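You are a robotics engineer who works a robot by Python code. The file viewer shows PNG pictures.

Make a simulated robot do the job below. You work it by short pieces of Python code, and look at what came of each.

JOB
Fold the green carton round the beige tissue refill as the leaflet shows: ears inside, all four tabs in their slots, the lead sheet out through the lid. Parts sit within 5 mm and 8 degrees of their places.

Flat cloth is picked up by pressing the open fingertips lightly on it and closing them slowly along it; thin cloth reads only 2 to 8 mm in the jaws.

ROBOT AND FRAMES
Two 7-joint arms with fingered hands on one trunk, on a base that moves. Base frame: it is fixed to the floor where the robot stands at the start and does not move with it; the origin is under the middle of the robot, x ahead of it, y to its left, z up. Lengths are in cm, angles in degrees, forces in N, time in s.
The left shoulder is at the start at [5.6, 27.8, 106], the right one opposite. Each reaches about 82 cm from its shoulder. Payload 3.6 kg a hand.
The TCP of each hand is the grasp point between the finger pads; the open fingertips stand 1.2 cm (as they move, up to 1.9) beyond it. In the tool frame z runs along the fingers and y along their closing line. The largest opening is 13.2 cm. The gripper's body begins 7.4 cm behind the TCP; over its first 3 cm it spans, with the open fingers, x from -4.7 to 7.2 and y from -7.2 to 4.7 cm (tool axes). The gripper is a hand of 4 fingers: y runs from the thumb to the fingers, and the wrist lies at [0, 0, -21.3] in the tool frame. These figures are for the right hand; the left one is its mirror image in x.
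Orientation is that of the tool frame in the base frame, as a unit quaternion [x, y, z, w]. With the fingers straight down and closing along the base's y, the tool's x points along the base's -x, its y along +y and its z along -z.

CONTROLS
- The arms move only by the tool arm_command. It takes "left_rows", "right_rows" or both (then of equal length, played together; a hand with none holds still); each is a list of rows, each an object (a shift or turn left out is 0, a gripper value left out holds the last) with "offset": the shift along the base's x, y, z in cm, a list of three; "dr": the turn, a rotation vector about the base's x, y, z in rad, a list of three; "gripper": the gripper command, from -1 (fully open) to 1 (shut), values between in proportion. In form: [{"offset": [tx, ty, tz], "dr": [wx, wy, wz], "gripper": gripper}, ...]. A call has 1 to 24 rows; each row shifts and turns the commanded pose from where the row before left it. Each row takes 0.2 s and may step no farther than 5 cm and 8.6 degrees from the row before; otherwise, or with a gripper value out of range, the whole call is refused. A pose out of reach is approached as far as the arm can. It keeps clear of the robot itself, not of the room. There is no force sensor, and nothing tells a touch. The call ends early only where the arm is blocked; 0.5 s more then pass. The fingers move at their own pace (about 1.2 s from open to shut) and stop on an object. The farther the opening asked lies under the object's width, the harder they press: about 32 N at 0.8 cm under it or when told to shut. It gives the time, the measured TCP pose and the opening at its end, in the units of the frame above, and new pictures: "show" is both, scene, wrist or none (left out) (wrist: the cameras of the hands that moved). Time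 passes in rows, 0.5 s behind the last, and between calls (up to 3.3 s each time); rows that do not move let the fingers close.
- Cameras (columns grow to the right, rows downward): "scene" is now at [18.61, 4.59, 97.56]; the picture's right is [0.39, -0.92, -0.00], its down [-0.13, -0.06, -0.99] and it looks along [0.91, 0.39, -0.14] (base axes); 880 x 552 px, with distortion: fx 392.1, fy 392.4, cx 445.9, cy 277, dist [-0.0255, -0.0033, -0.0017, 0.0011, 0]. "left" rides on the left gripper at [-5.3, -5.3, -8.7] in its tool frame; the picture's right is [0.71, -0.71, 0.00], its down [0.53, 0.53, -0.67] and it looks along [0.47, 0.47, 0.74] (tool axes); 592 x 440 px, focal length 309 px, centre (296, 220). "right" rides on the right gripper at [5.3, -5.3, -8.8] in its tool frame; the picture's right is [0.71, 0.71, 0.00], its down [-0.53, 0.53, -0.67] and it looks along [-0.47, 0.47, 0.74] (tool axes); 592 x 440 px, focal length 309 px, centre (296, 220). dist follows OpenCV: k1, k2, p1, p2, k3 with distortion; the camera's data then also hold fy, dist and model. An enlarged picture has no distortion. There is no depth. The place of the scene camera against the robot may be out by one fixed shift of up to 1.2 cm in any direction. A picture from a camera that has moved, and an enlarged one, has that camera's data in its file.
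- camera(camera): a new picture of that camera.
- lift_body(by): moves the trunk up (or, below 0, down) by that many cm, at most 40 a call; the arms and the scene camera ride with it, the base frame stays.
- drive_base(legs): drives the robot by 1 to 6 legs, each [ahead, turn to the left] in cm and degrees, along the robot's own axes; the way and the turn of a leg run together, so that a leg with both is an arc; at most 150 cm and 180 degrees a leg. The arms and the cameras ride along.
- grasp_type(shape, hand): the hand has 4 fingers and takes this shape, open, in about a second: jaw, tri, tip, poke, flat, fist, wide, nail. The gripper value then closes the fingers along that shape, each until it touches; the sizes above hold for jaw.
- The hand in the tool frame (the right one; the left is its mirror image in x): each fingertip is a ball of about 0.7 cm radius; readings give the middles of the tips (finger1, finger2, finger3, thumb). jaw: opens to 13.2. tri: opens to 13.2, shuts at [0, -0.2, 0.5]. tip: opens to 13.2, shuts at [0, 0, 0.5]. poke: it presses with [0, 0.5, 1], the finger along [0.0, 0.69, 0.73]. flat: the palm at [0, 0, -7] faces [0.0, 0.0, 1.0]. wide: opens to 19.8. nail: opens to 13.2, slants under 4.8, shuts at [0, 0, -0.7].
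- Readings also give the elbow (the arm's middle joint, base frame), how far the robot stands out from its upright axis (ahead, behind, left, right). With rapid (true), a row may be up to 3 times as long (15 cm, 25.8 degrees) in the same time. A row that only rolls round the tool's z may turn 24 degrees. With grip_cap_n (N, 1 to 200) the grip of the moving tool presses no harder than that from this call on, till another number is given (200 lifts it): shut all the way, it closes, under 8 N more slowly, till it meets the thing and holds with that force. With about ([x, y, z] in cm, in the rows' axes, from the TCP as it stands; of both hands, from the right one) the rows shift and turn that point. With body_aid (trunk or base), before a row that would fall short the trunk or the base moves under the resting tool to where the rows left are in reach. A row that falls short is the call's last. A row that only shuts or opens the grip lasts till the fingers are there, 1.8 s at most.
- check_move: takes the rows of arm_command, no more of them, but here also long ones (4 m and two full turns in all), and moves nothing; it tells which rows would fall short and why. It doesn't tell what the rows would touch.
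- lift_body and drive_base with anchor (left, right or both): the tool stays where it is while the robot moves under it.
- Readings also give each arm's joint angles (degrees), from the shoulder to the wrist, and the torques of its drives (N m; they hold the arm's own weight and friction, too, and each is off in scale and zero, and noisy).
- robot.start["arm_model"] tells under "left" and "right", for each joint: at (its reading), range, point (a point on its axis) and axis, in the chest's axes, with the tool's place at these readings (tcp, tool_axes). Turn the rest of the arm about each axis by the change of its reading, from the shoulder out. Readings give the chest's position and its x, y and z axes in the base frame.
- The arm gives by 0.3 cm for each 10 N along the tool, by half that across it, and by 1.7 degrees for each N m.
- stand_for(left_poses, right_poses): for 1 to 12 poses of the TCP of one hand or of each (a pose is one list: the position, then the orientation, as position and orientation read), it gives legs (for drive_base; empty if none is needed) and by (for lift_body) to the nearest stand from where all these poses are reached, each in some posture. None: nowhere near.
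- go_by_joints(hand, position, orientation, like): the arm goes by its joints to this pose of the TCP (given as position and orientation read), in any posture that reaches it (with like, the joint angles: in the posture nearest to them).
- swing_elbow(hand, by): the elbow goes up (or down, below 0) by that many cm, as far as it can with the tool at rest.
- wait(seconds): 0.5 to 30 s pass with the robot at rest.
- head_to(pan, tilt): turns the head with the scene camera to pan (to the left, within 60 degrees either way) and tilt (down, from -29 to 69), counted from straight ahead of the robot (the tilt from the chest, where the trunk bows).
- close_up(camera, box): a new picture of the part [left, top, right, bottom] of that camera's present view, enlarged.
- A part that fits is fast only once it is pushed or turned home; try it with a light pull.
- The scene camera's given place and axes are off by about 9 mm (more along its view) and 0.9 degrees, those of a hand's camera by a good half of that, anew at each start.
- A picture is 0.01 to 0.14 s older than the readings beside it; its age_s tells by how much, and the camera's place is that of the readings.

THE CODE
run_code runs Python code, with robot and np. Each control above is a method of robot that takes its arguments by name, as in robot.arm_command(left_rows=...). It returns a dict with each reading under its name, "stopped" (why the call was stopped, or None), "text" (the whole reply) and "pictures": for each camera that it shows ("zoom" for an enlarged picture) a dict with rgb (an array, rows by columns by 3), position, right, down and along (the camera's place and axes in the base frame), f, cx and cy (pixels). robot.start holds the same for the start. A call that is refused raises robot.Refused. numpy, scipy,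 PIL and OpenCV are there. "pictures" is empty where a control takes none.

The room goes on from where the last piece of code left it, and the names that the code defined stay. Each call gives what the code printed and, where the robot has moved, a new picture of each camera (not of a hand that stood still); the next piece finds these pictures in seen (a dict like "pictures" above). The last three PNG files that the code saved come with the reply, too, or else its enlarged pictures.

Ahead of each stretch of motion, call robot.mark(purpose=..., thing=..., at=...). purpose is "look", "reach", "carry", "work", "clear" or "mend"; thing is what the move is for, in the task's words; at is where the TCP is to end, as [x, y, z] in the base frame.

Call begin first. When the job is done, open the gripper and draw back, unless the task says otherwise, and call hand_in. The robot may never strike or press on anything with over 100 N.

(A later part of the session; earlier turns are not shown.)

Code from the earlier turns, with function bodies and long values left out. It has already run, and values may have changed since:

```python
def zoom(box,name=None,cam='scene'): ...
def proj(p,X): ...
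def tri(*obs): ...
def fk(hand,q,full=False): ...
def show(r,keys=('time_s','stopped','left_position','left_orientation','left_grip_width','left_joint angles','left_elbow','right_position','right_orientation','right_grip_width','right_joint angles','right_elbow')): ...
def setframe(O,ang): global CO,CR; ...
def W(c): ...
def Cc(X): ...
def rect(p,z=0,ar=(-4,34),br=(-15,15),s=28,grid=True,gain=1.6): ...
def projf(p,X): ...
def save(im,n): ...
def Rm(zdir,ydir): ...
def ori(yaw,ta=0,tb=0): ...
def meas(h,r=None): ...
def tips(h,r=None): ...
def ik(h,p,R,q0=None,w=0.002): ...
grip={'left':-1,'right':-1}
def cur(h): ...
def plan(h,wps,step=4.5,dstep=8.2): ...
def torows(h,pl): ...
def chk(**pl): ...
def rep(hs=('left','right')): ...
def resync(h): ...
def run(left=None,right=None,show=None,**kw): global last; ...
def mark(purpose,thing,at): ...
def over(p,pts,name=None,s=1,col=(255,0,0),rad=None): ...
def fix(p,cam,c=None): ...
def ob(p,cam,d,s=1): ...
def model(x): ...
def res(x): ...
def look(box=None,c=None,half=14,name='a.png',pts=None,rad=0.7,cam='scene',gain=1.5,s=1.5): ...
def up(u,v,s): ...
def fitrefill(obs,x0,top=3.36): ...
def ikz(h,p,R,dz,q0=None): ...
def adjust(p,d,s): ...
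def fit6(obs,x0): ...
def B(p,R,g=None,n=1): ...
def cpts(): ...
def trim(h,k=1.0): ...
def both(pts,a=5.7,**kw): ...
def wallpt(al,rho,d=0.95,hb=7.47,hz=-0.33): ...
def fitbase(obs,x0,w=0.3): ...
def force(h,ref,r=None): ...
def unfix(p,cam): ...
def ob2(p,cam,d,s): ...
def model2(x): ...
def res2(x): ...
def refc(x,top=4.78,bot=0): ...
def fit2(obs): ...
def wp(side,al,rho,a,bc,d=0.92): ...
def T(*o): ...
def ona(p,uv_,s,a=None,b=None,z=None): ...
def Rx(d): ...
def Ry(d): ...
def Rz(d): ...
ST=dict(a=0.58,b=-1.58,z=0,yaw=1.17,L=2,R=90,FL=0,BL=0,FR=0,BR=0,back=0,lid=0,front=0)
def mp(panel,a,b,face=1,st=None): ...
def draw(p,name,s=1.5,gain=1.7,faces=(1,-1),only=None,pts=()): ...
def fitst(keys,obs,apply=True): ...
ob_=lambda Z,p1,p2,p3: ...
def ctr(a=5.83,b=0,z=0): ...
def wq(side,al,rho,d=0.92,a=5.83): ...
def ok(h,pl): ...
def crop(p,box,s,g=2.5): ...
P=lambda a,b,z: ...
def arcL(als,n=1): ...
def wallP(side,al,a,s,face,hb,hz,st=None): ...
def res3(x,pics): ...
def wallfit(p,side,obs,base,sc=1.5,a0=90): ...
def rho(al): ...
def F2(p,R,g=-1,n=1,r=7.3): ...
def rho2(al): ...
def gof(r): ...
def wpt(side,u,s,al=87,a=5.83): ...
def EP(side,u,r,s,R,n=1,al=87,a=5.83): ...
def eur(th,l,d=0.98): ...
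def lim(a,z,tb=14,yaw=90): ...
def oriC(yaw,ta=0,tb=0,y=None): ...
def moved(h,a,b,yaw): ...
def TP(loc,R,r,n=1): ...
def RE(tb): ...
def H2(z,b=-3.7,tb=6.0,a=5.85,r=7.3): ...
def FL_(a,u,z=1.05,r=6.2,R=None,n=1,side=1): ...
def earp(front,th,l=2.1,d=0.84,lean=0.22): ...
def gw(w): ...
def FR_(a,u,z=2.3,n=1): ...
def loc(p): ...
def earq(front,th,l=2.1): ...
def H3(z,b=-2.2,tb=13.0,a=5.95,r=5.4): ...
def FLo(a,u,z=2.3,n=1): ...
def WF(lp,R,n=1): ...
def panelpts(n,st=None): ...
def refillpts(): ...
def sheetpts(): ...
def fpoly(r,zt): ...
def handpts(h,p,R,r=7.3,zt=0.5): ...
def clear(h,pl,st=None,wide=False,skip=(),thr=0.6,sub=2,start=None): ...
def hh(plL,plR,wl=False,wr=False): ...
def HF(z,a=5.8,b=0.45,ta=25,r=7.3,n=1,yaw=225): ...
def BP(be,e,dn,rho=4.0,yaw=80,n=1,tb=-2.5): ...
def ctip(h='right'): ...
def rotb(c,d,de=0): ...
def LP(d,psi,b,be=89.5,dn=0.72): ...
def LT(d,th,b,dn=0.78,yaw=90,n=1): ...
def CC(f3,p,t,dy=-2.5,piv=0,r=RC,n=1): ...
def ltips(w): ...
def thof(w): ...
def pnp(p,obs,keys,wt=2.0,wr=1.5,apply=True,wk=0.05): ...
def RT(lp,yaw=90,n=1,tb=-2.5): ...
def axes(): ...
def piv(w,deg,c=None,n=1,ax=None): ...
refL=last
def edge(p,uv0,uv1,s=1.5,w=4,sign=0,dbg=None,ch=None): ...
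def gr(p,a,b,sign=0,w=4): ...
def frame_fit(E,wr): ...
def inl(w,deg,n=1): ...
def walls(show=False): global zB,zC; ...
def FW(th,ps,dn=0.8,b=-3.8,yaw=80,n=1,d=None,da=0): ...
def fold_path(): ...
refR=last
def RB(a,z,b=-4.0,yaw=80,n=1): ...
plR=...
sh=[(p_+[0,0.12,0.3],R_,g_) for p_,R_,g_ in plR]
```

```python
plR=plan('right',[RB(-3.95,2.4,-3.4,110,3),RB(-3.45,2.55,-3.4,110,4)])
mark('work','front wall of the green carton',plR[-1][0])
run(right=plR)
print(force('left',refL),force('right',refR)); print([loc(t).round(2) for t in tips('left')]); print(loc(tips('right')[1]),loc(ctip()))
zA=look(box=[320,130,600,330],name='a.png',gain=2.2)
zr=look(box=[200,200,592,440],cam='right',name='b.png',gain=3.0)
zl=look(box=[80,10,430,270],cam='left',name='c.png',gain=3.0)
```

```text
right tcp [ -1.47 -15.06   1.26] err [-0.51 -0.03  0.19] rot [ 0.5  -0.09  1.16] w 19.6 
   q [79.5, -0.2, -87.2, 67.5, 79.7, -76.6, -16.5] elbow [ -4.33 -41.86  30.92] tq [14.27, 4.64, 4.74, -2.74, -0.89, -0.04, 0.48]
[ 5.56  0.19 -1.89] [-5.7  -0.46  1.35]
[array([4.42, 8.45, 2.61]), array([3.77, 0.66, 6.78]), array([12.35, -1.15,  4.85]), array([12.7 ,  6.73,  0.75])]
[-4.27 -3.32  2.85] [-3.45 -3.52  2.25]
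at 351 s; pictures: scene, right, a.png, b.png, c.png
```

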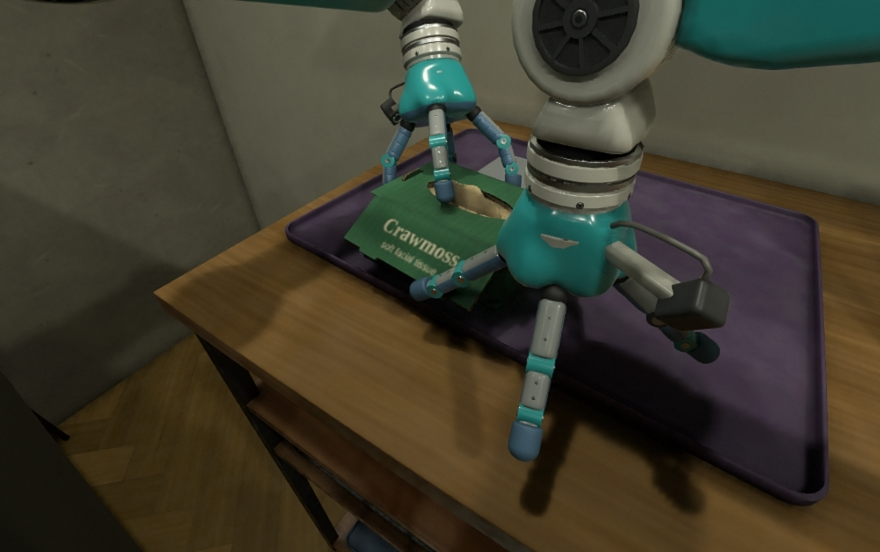

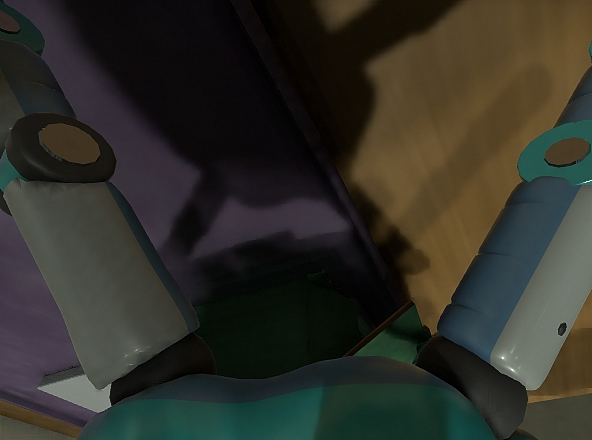

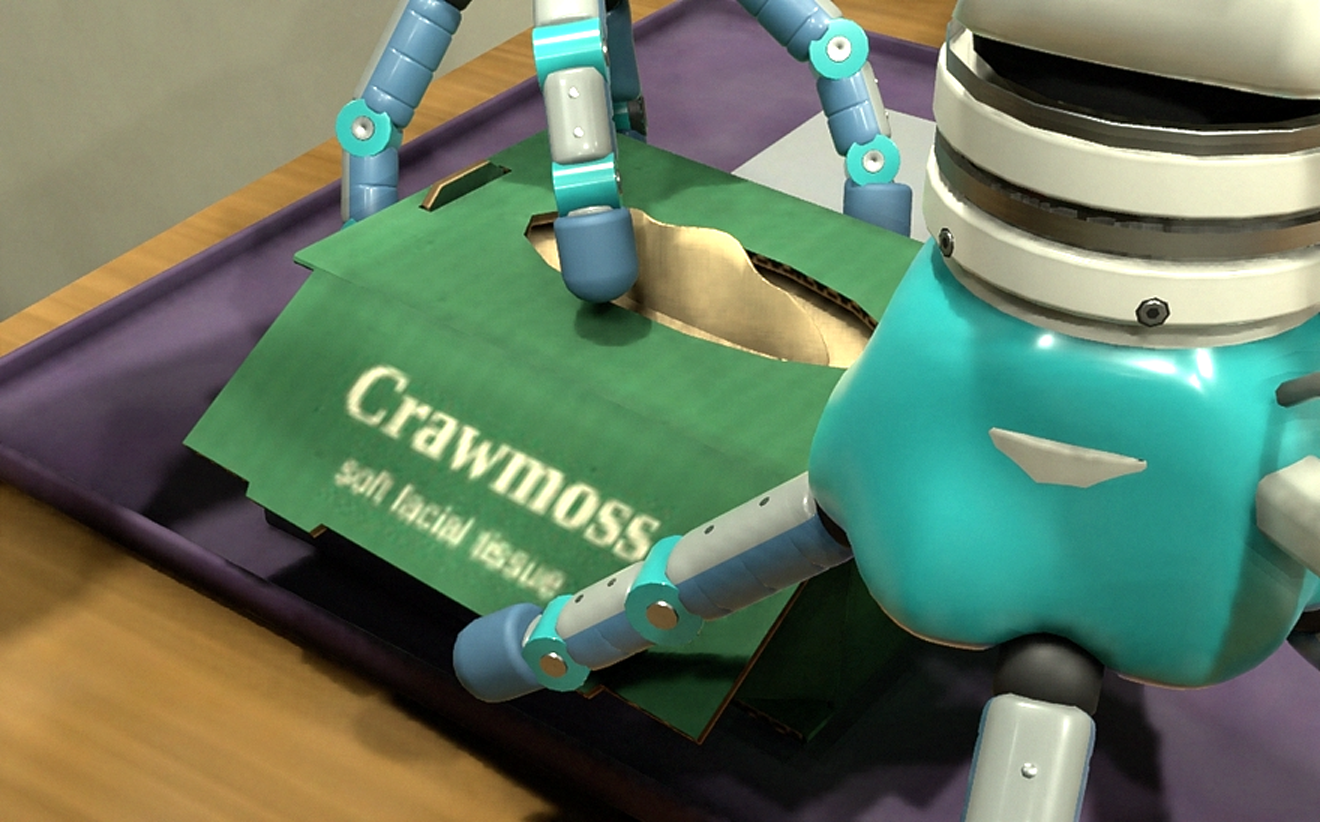

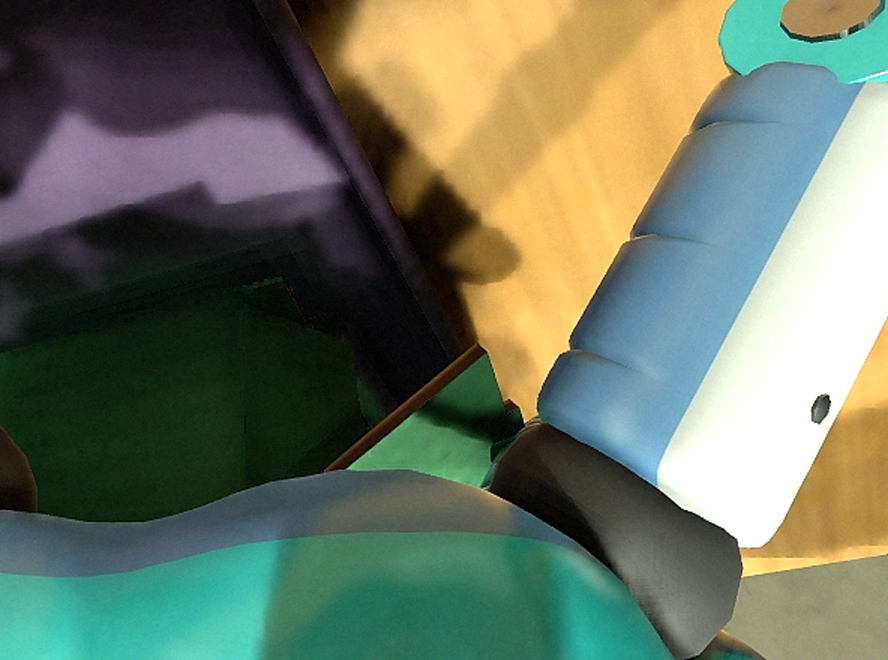

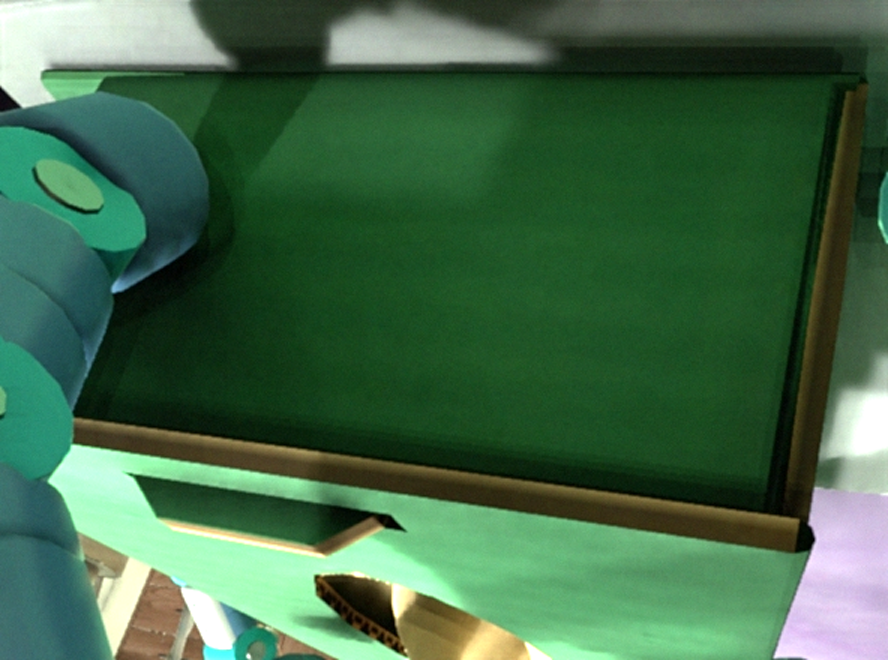

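```python
plR=plan('right',[RB(-2.65,2.4,-3.4,110,6)])
mark('mend','front wall and lid of the green carton',plR[-1][0])
run(right=plR)
print(force('left',refL),force('right',refR)); print([loc(t).round(2) for t in tips('left')]); print(loc(tips('right')[1]),loc(ctip()))
zA=look(box=[320,130,600,330],name='a.png',gain=2.2)
zr=look(box=[200,200,592,440],cam='right',name='b.png',gain=3.0)
zl=look(box=[80,10,430,270],cam='left',name='c.png',gain=3.0)
```

```text
right tcp [ -0.77 -14.86   1.07] err [-0.6   0.23  0.15] rot [ 0.6  -0.04  1.73] w 19.69 
   q [79.3, -0.4, -87.0, 66.1, 79.9, -76.3, -18.6] elbow [ -4.58 -41.59  30.68] tq [13.76, 6.81, 4.21, -4.24, -1.52, -0.11, 0.76]
[ 7.    0.01 -1.21] [-8.95  0.18  3.6 ]
[array([4.45, 8.49, 2.69]), array([3.83, 0.7 , 6.87]), array([12.37, -0.95,  5.  ]), array([12.74,  6.8 ,  0.84])]
[-3.67 -3.11  2.68] [-2.65 -3.52  2.1 ]
at 353 s; pictures: scene, right, a.png, b.png, c.png
```

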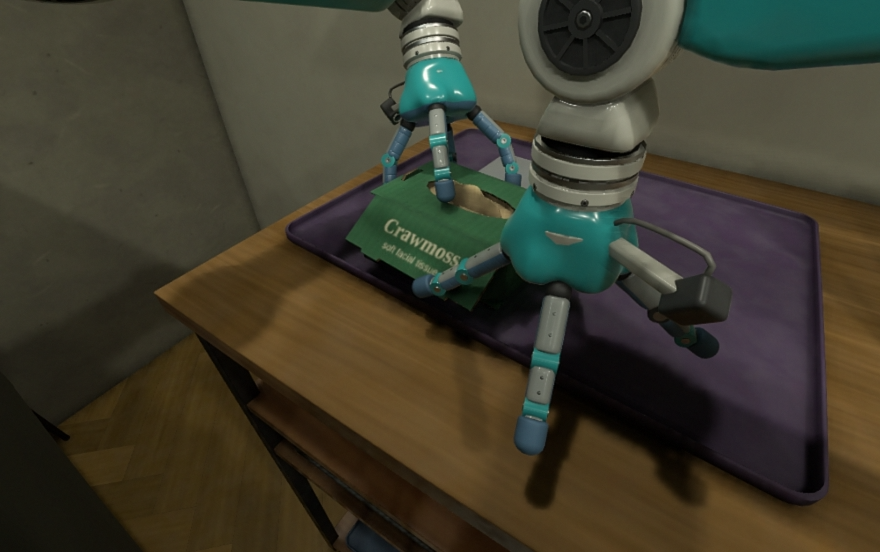

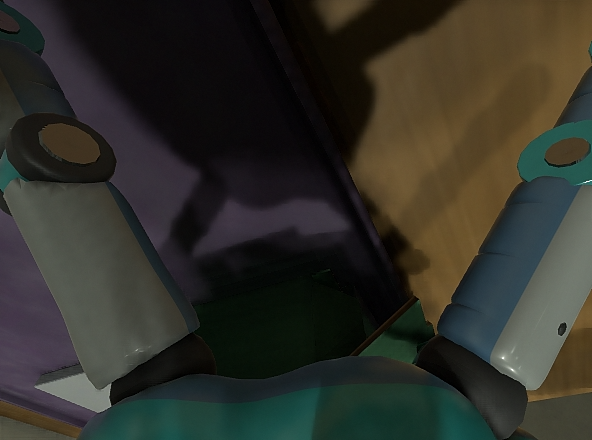

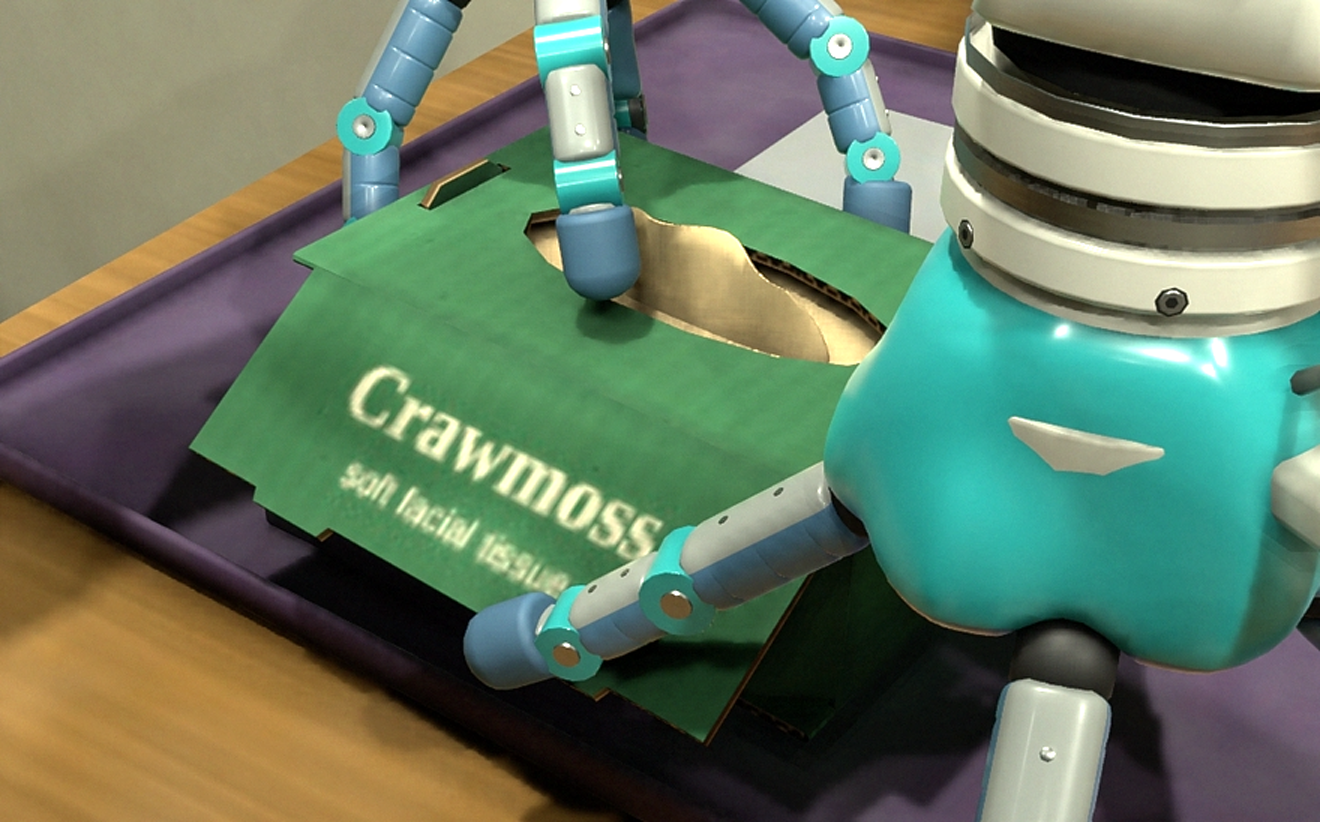

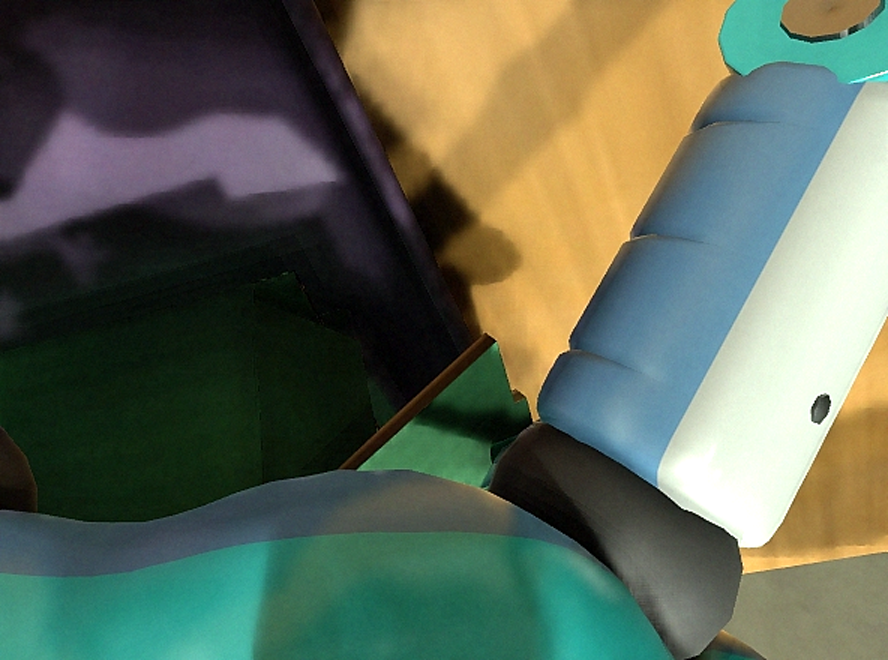

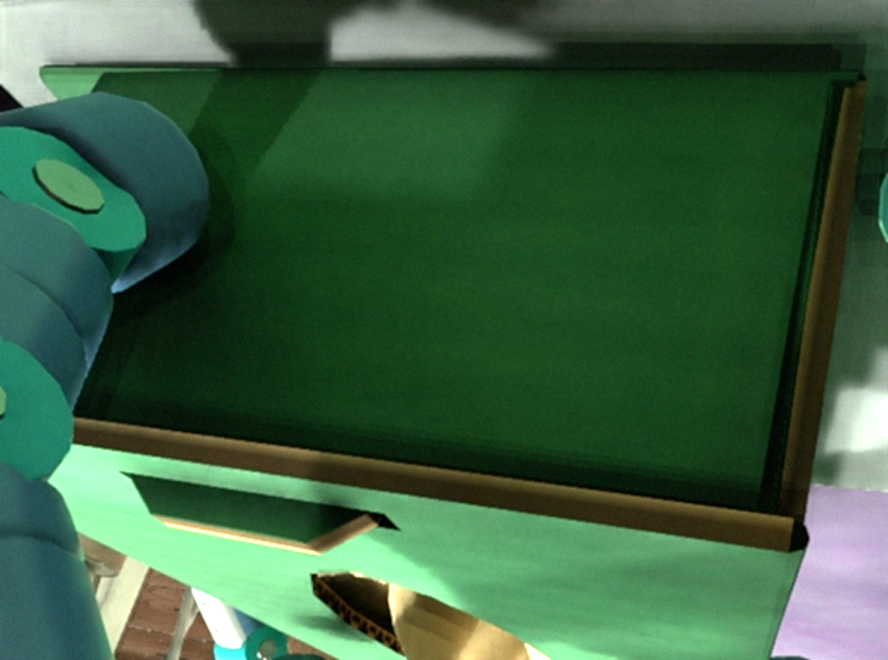

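```python
obs=[(zA,('lid',26.96,8.32,-1),(294,254),1.5),(zA,('front',32.35,7.6,-1),(189,447),1.5),(zA,('front',32.65,5.05,-1),(252,499),1.5),(zA,('front',32.65,2.9,-1),(318,539),1.5),(zA,('front',32.35,-7.6,-1),(705,741),1.5),
(zA,('lid',23.35,7.39,-1),(429,210),1.5),(zA,('lid',20.3,7.39,-1),(511,168),1.5),(zA,('L',6.8,13.7,-1),(486,160),1.5),(zA,('base',0,-7.6,1),(806,736),1.5)]
ST0=dict(ST); ST.update(front=35)
fitst(['a','b','yaw','lid','front'],obs,apply=True)
za=look(box=[115,185,175,230],cam='left',name='a.png',gain=3.5)
zb=look(box=[190,195,250,240],cam='left',name='b.png',gain=3.5)
zc=look(box=[402,160,436,185],name='c.png',gain=3.0)
```

```text
res [ 1.5 -2.6 -0.3  0.4  0.8  0.5 -0.2 -1.3 -0.9  0.9 -0.4  1.2 -1.1  3.5
  0.4  3.2  0.3 -2.7]
{'a': 0.75, 'b': -2.09, 'yaw': -4.24, 'lid': 88.89, 'front': 35.5}
at 353 s; pictures: a.png, b.png, c.png
```

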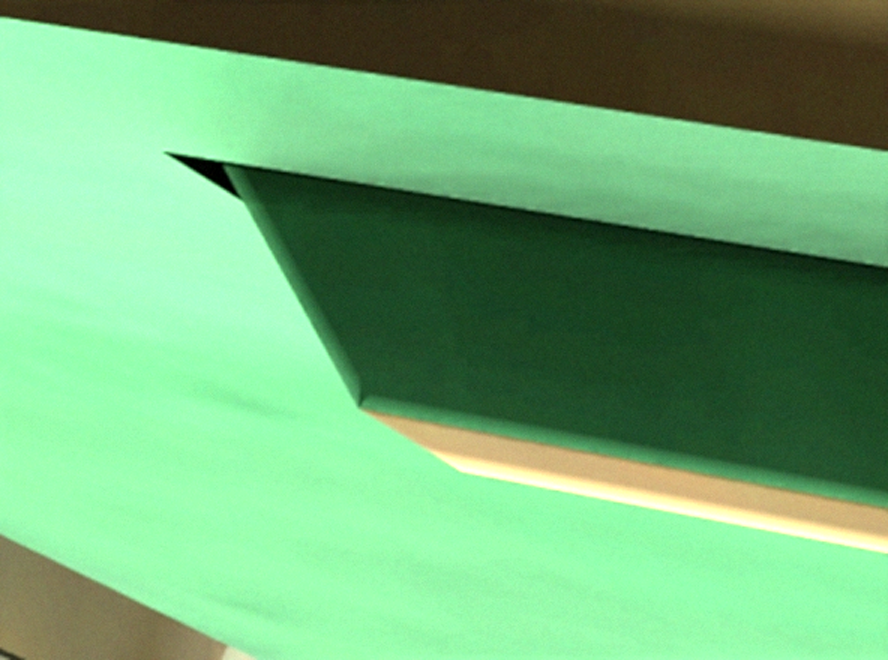

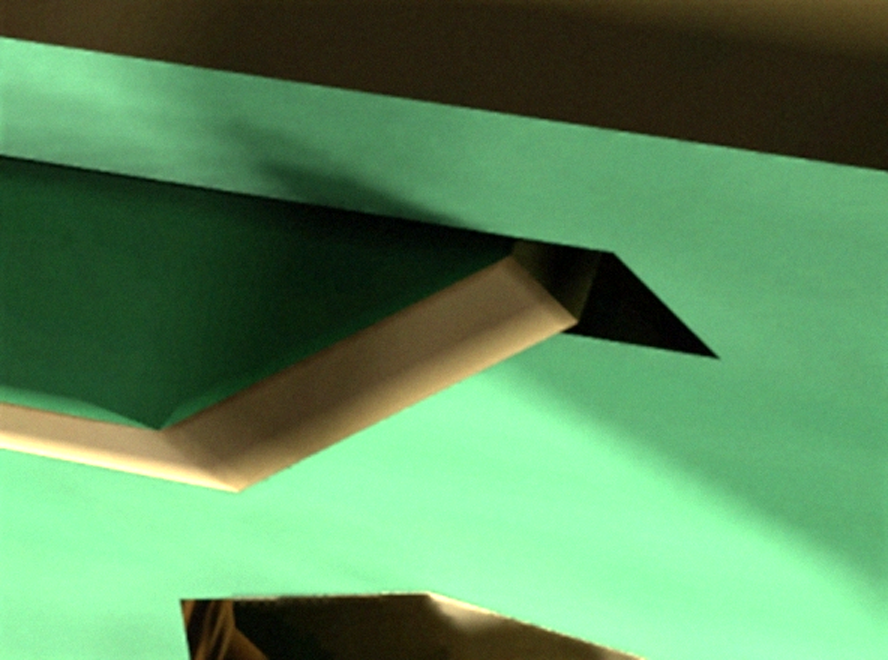

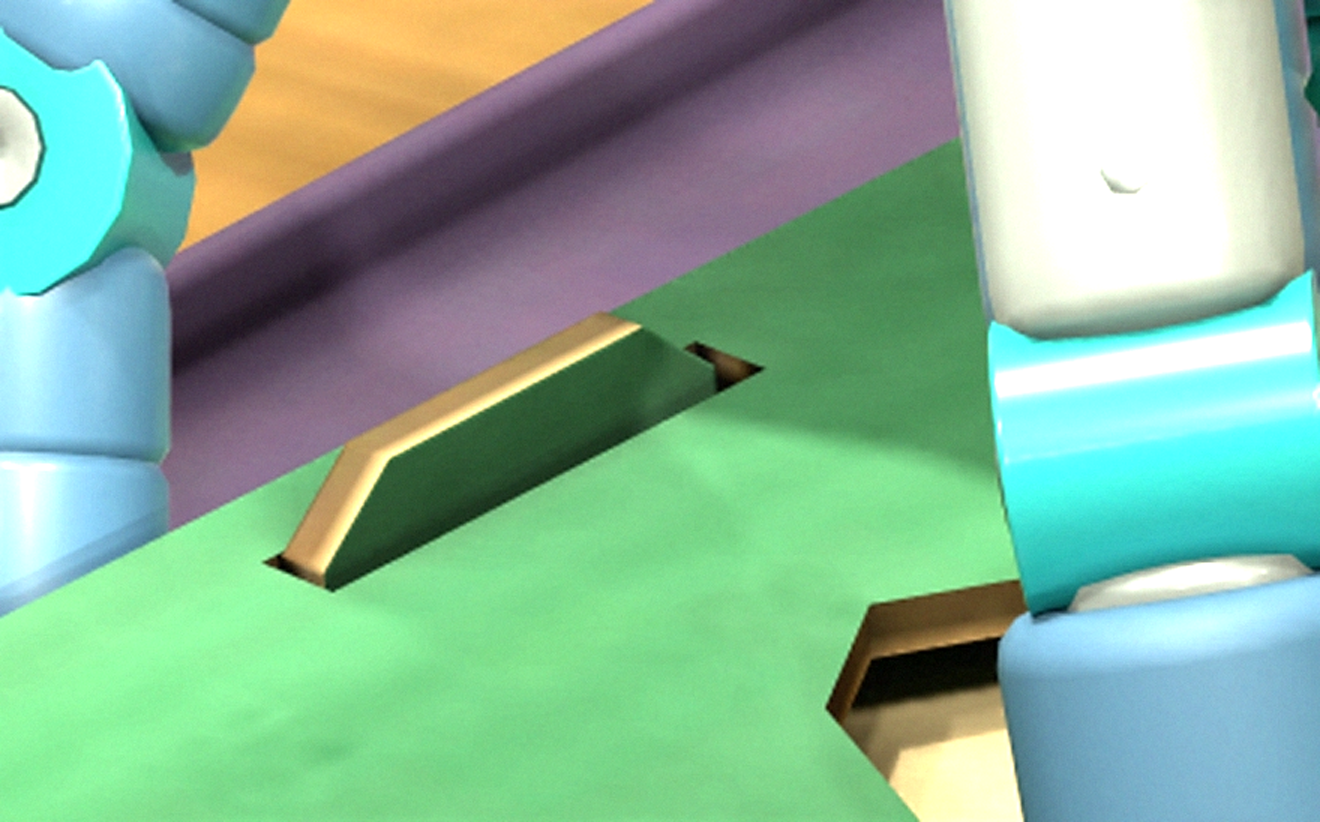

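```python
zl2=look(box=[110,150,400,260],cam='left',name='a.png',gain=3.0)
zl3=look(box=[100,170,290,270],cam='left',name='b.png',gain=3.0)
```

```text
at 353 s; pictures: a.png, b.png
```

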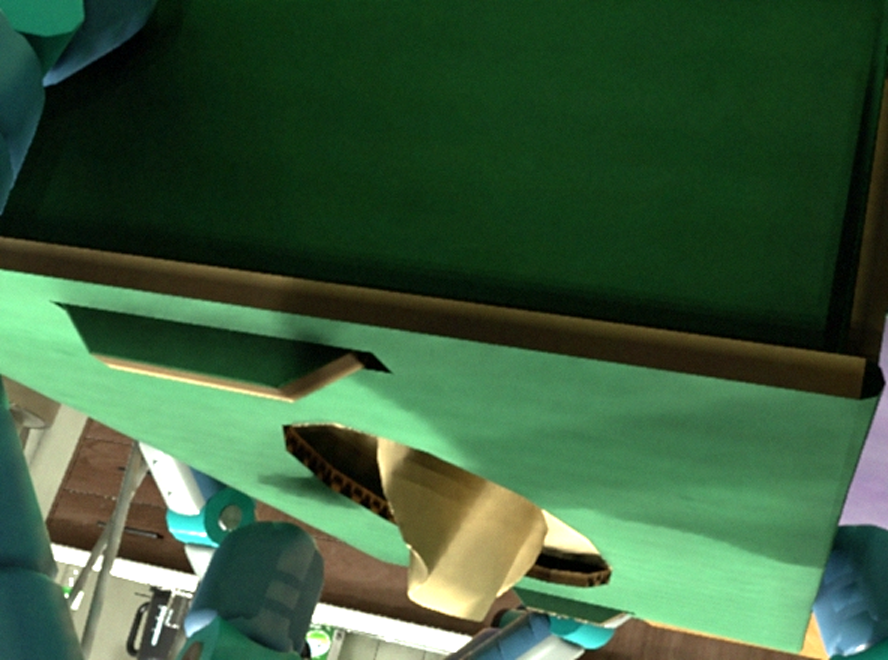

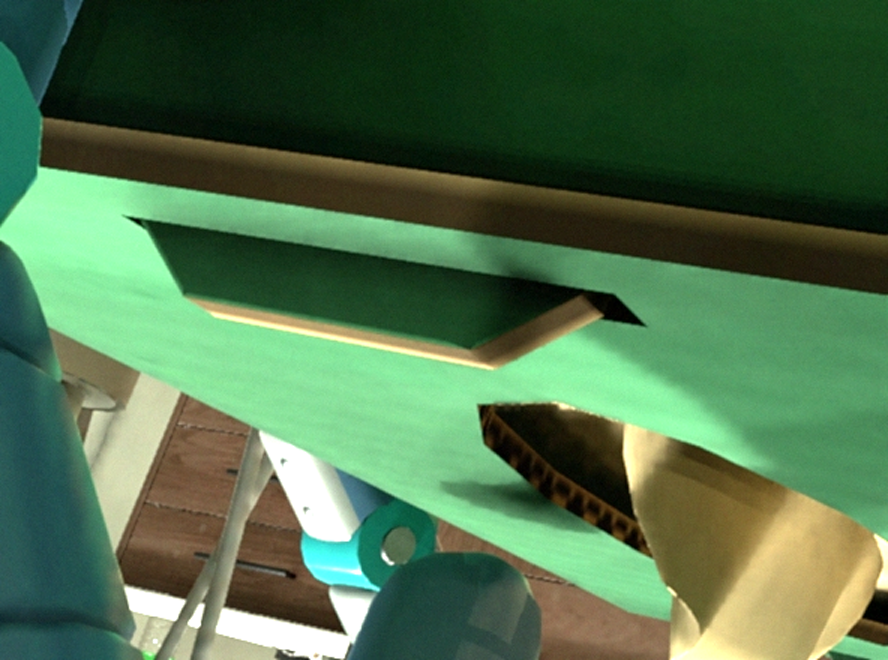

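```python
def pitch(n): 
    Q=Rz(ST['yaw']); return round(float(np.degrees(np.arctan(n@Q[:,0]/(n@Q[:,2])))),2)
for nm,e in [('tab top in',gr(zl3,(222,317),(485,365))),('tab top out',edge(zl3,(195,296),(465,346))),('slot out',gr(zl3,(160,222),(560,286))),('lid edge top',gr(zl3,(60,170),(870,291))),('lid edge top2',gr(zl2,(20,273),(850,397)))]:
    print(nm,pitch(e[0]),round(e[1],2),e[3].round(1),e[4].round(1))
e=edge(zl,(230,67),(820,73),w=3); print('foot',pitch(e[0]),e[1:])
```

```text
tab top in -1.35 0.09 [222.1 316.5] [484.7 366.9]
tab top out -1.27 0.11 [195.3 294.6] [465.2 344.9]
slot out -0.75 0.17 [160.1 221.3] [560.1 285.3]
lid edge top -0.8 0.12 [ 60.3 168.2] [869.9 291.5]
lid edge top2 -0.8 0.1 [ 20.3 270.9] [850.  397.1]
foot -2.14 (0.7491828989316609, np.float64(393.35367179055436), array([230.01,  66.17]), array([820.01,  72.36]))
at 353 s; pictures: none, as the robot has not moved
```

```python
ST1=dict(ST); ST.update(ST0)
plR=plan('right',[RB(-1.75,2.3,-3.45,110,8)])
mark('mend','front wall and lid of the green carton',plR[-1][0])
run(right=plR)
print(force('left',refL),force('right',refR)); print([loc(t).round(2) for t in tips('left')]); print(loc(tips('right')[1]),loc(ctip()))
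zA=look(box=[320,130,600,330],name='a.png',gain=2.2)
zr=look(box=[200,200,592,440],cam='right',name='b.png',gain=3.0)
zl=look(box=[80,10,430,270],cam='left',name='c.png',gain=3.0)
```

```text
right tcp [  0.13 -14.96   1.13] err [-0.6   0.25  0.31] rot [ 0.96 -0.02  1.61] w 19.69 
   q [79.2, -0.2, -86.5, 64.6, 80.2, -76.1, -20.4] elbow [ -4.07 -41.85  30.95] tq [13.96, 6.51, 3.45, -3.97, -1.45, -0.45, 0.71]
[ 7.52  0.15 -0.23] [-8.33  1.96  3.43]
[array([4.48, 8.49, 2.71]), array([3.85, 0.72, 6.92]), array([12.39, -0.95,  5.06]), array([12.77,  6.79,  0.88])]
[-2.75 -3.14  2.81] [-1.75 -3.57  2.  ]
at 354 s; pictures: scene, right, a.png, b.png, c.png
```

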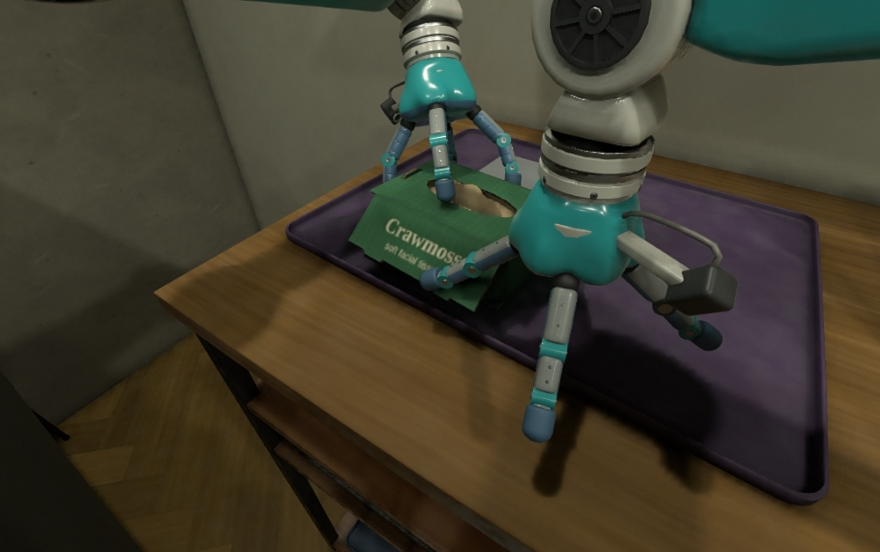

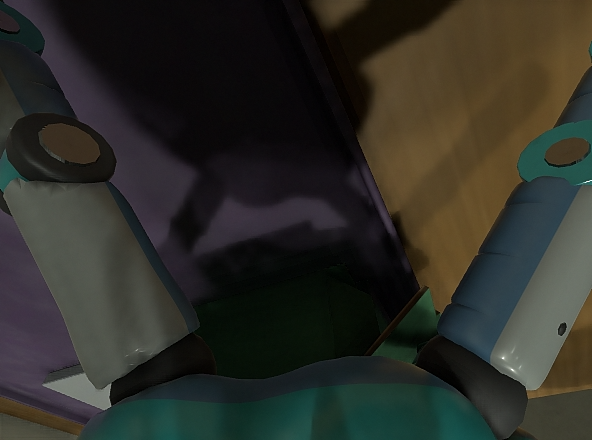

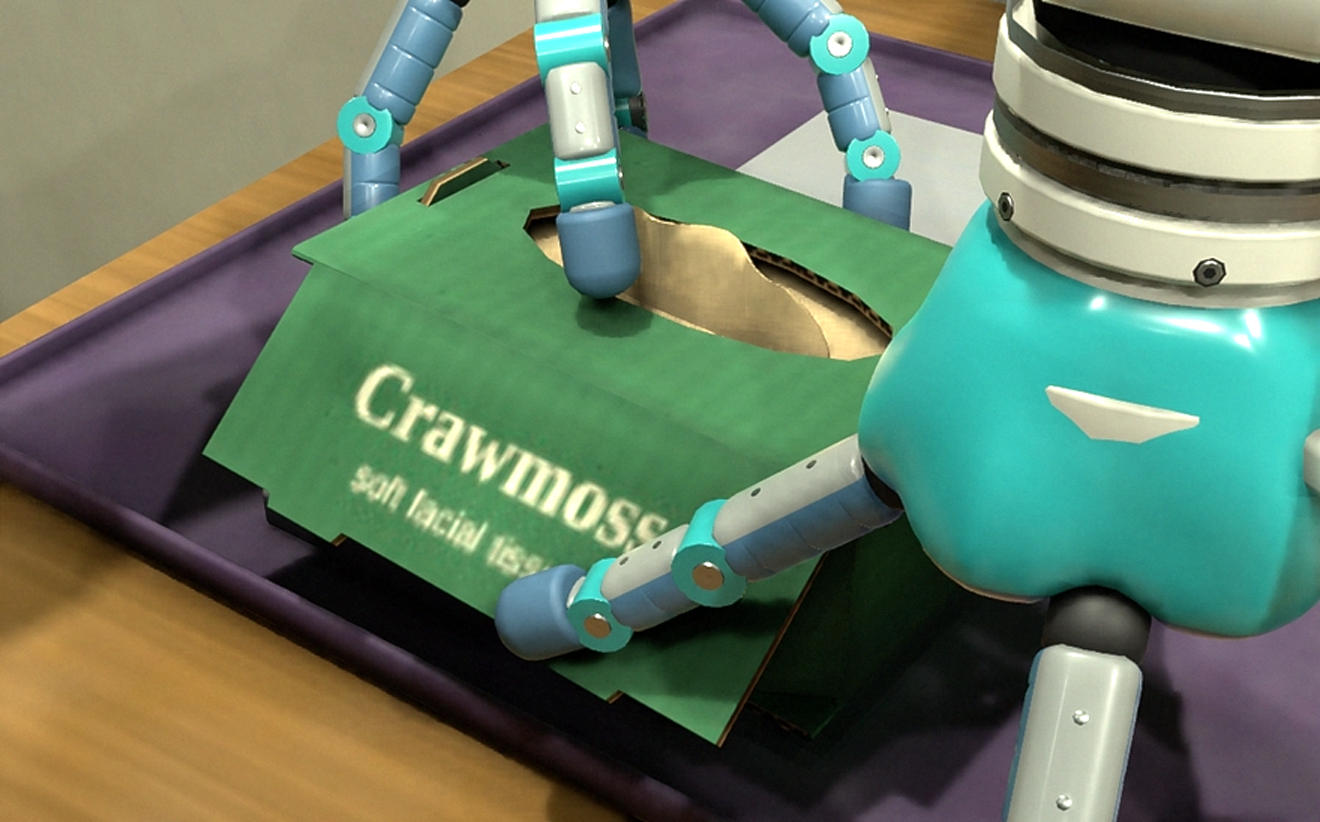

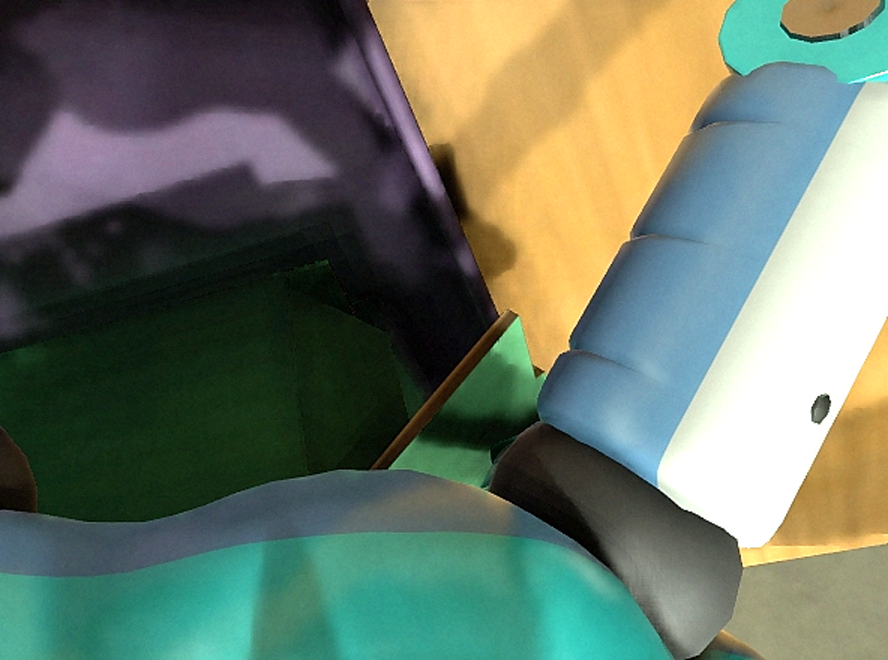

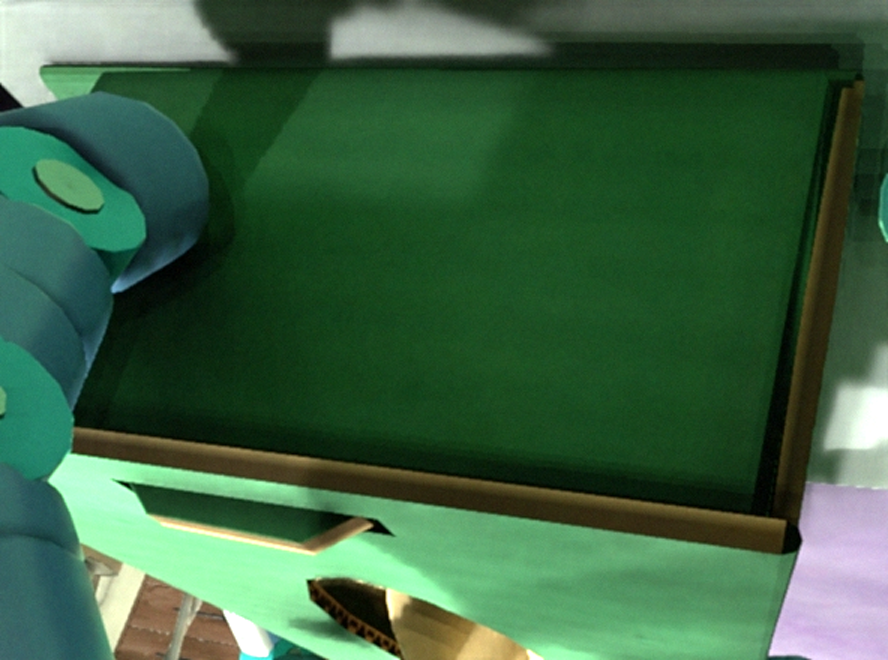

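```python
def theta():
    z=fix(zoom([100,170,290,270],None,'left'),'left'); return z
obs=[(zA,('lid',26.96,8.32,-1),(293,247),1.5),(zA,('front',32.35,7.6,-1),(202,453),1.5),(zA,('front',32.65,5.05,-1),(267,506),1.5),(zA,('front',32.65,2.9,-1),(332,544),1.5),(zA,('front',32.35,-7.6,-1),(717,745),1.5),
(zA,('lid',23.35,7.39,-1),(428,206),1.5),(zA,('lid',20.3,7.39,-1),(510,165),1.5),(zA,('L',6.8,13.7,-1),(482,158),1.5),(zA,('base',0,-7.6,1),(811,735),1.5)]
ST.update(ST1); ST.update(front=42,lid=88)
fitst(['a','b','yaw','lid','front'],obs,apply=True)
zl3=look(box=[100,170,290,270],cam='left',name='b.png',gain=3.0)
zc=look(box=[402,160,436,185],name='c.png',gain=3.0)
zr=look(box=[300,290,440,395],cam='right',name='a.png',gain=5.0); draw(zr,'a.png',gain=6,only=('FR','front','R','base'))
print(loc(tips('right')[1]),loc(ctip()))
```

```text
res [ 1.2 -1.3 -0.1  0.4  0.5 -0.2  0.2 -1.  -0.  -0.7 -0.7  1.6 -1.5  4.2
  2.1  4.5 -1.6 -2.6]
{'a': 0.73, 'b': -2.11, 'yaw': -3.91, 'lid': 88.07, 'front': 42.5}
[-3.48 -2.95  2.81] [-2.49 -3.39  2.  ]
at 354 s; pictures: b.png, c.png, a.png
```

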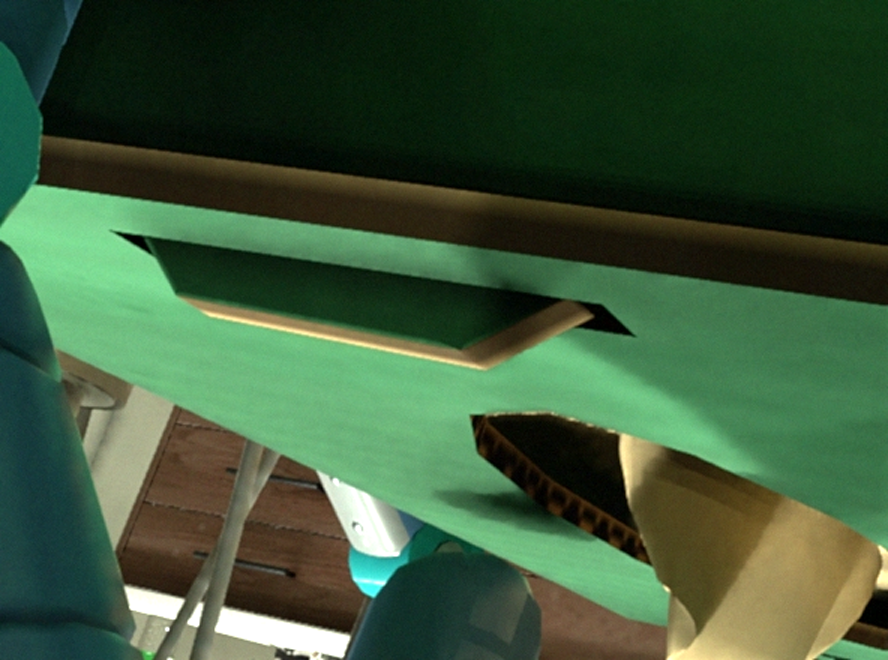

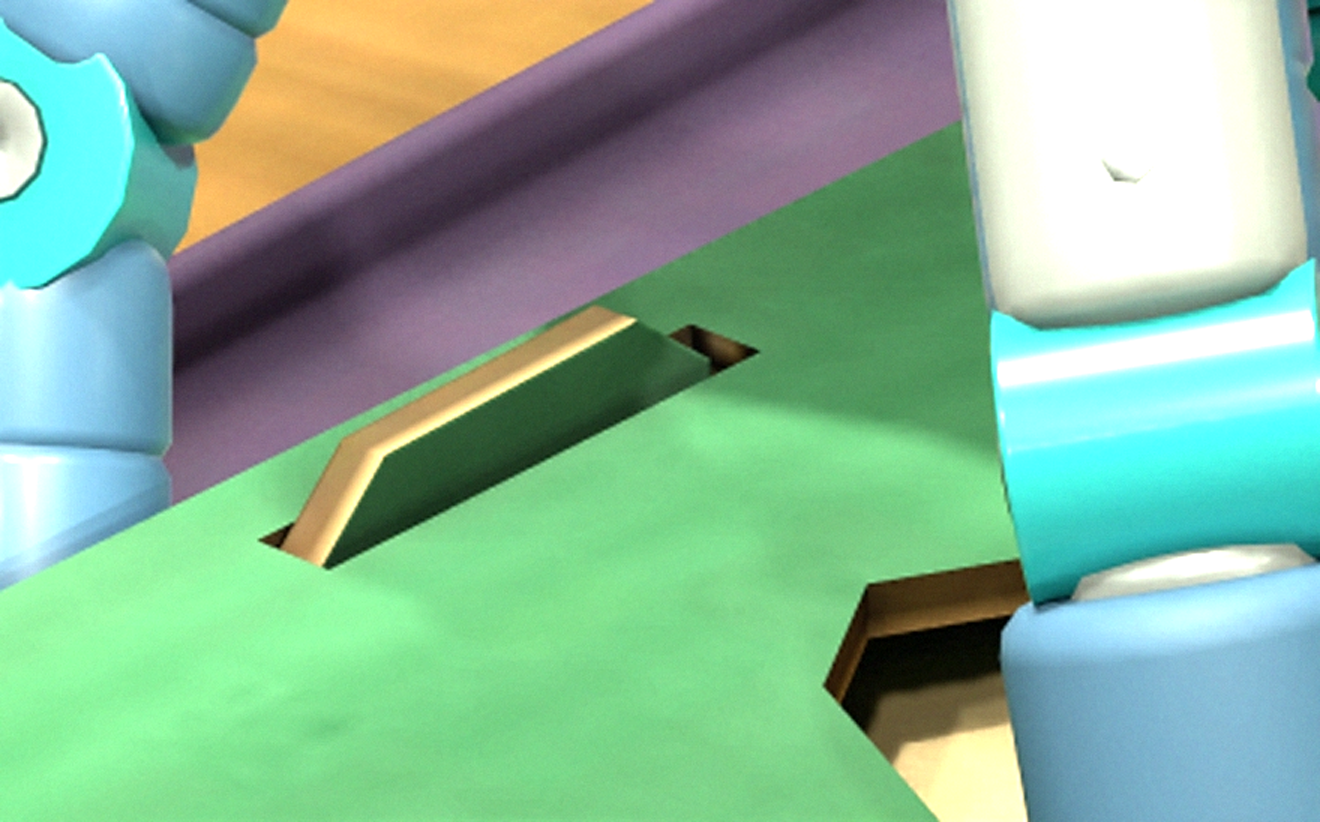

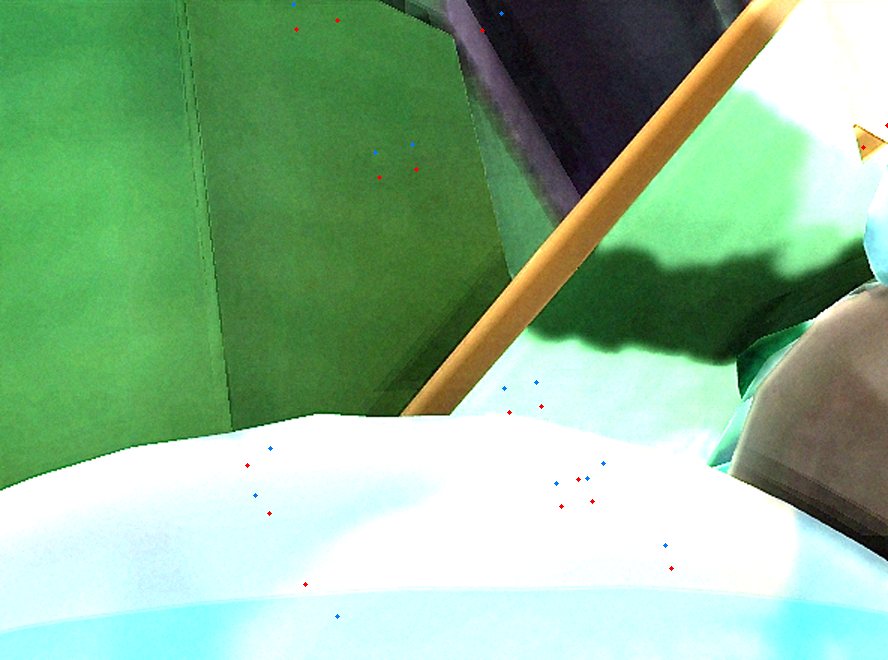

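```python
ST2=dict(ST)
def lidang(z,t0,t1,l0,l1):
    a_=pitch(gr(z,t0,t1,w=7)[0]); b_=pitch(gr(z,l0,l1,w=9)[0]); return round(b_-a_,2)
print('lid',lidang(zl3,(215,317),(475,367),(60,187),(870,303)))
pR,RR=cur('right'); ea,eb=axes()
plR=plan('right',[(pR+0.75*ea+[0,0,-0.1],None,None,7)])
mark('work','front wall of the green carton',plR[-1][0])
run(right=plR)
print(force('left',refL),force('right',refR)); print([loc(t).round(2) for t in tips('left')]); print(loc(tips('right')[1]),loc(ctip()))
zA=look(box=[320,130,600,330],name='a.png',gain=2.2)
zl3=look(box=[100,170,290,270],cam='left',name='b.png',gain=3.0)
zc=look(box=[402,160,436,185],name='c.png',gain=3.0)
```

```text
lid 1.33
right tcp [  0.96 -15.01   0.89] err [-0.52  0.26  0.17] rot [ 0.28 -0.17  1.5 ] w 19.68 
   q [79.2, -0.9, -86.4, 61.7, 80.3, -76.4, -22.2] elbow [ -4.24 -41.47  30.49] tq [14.35, 6.13, 3.94, -2.52, -1.16, -0.14, 0.65]
[7.96 0.37 0.07] [-6.72  0.69  1.74]
[array([3.86, 8.52, 2.72]), array([3.14, 0.74, 6.9 ]), array([11.67, -1.02,  5.03]), array([12.13,  6.73,  0.87])]
[-2.64 -2.91  2.44] [-1.74 -3.39  1.9 ]
at 356 s; pictures: scene, right, a.png, b.png, c.png
```

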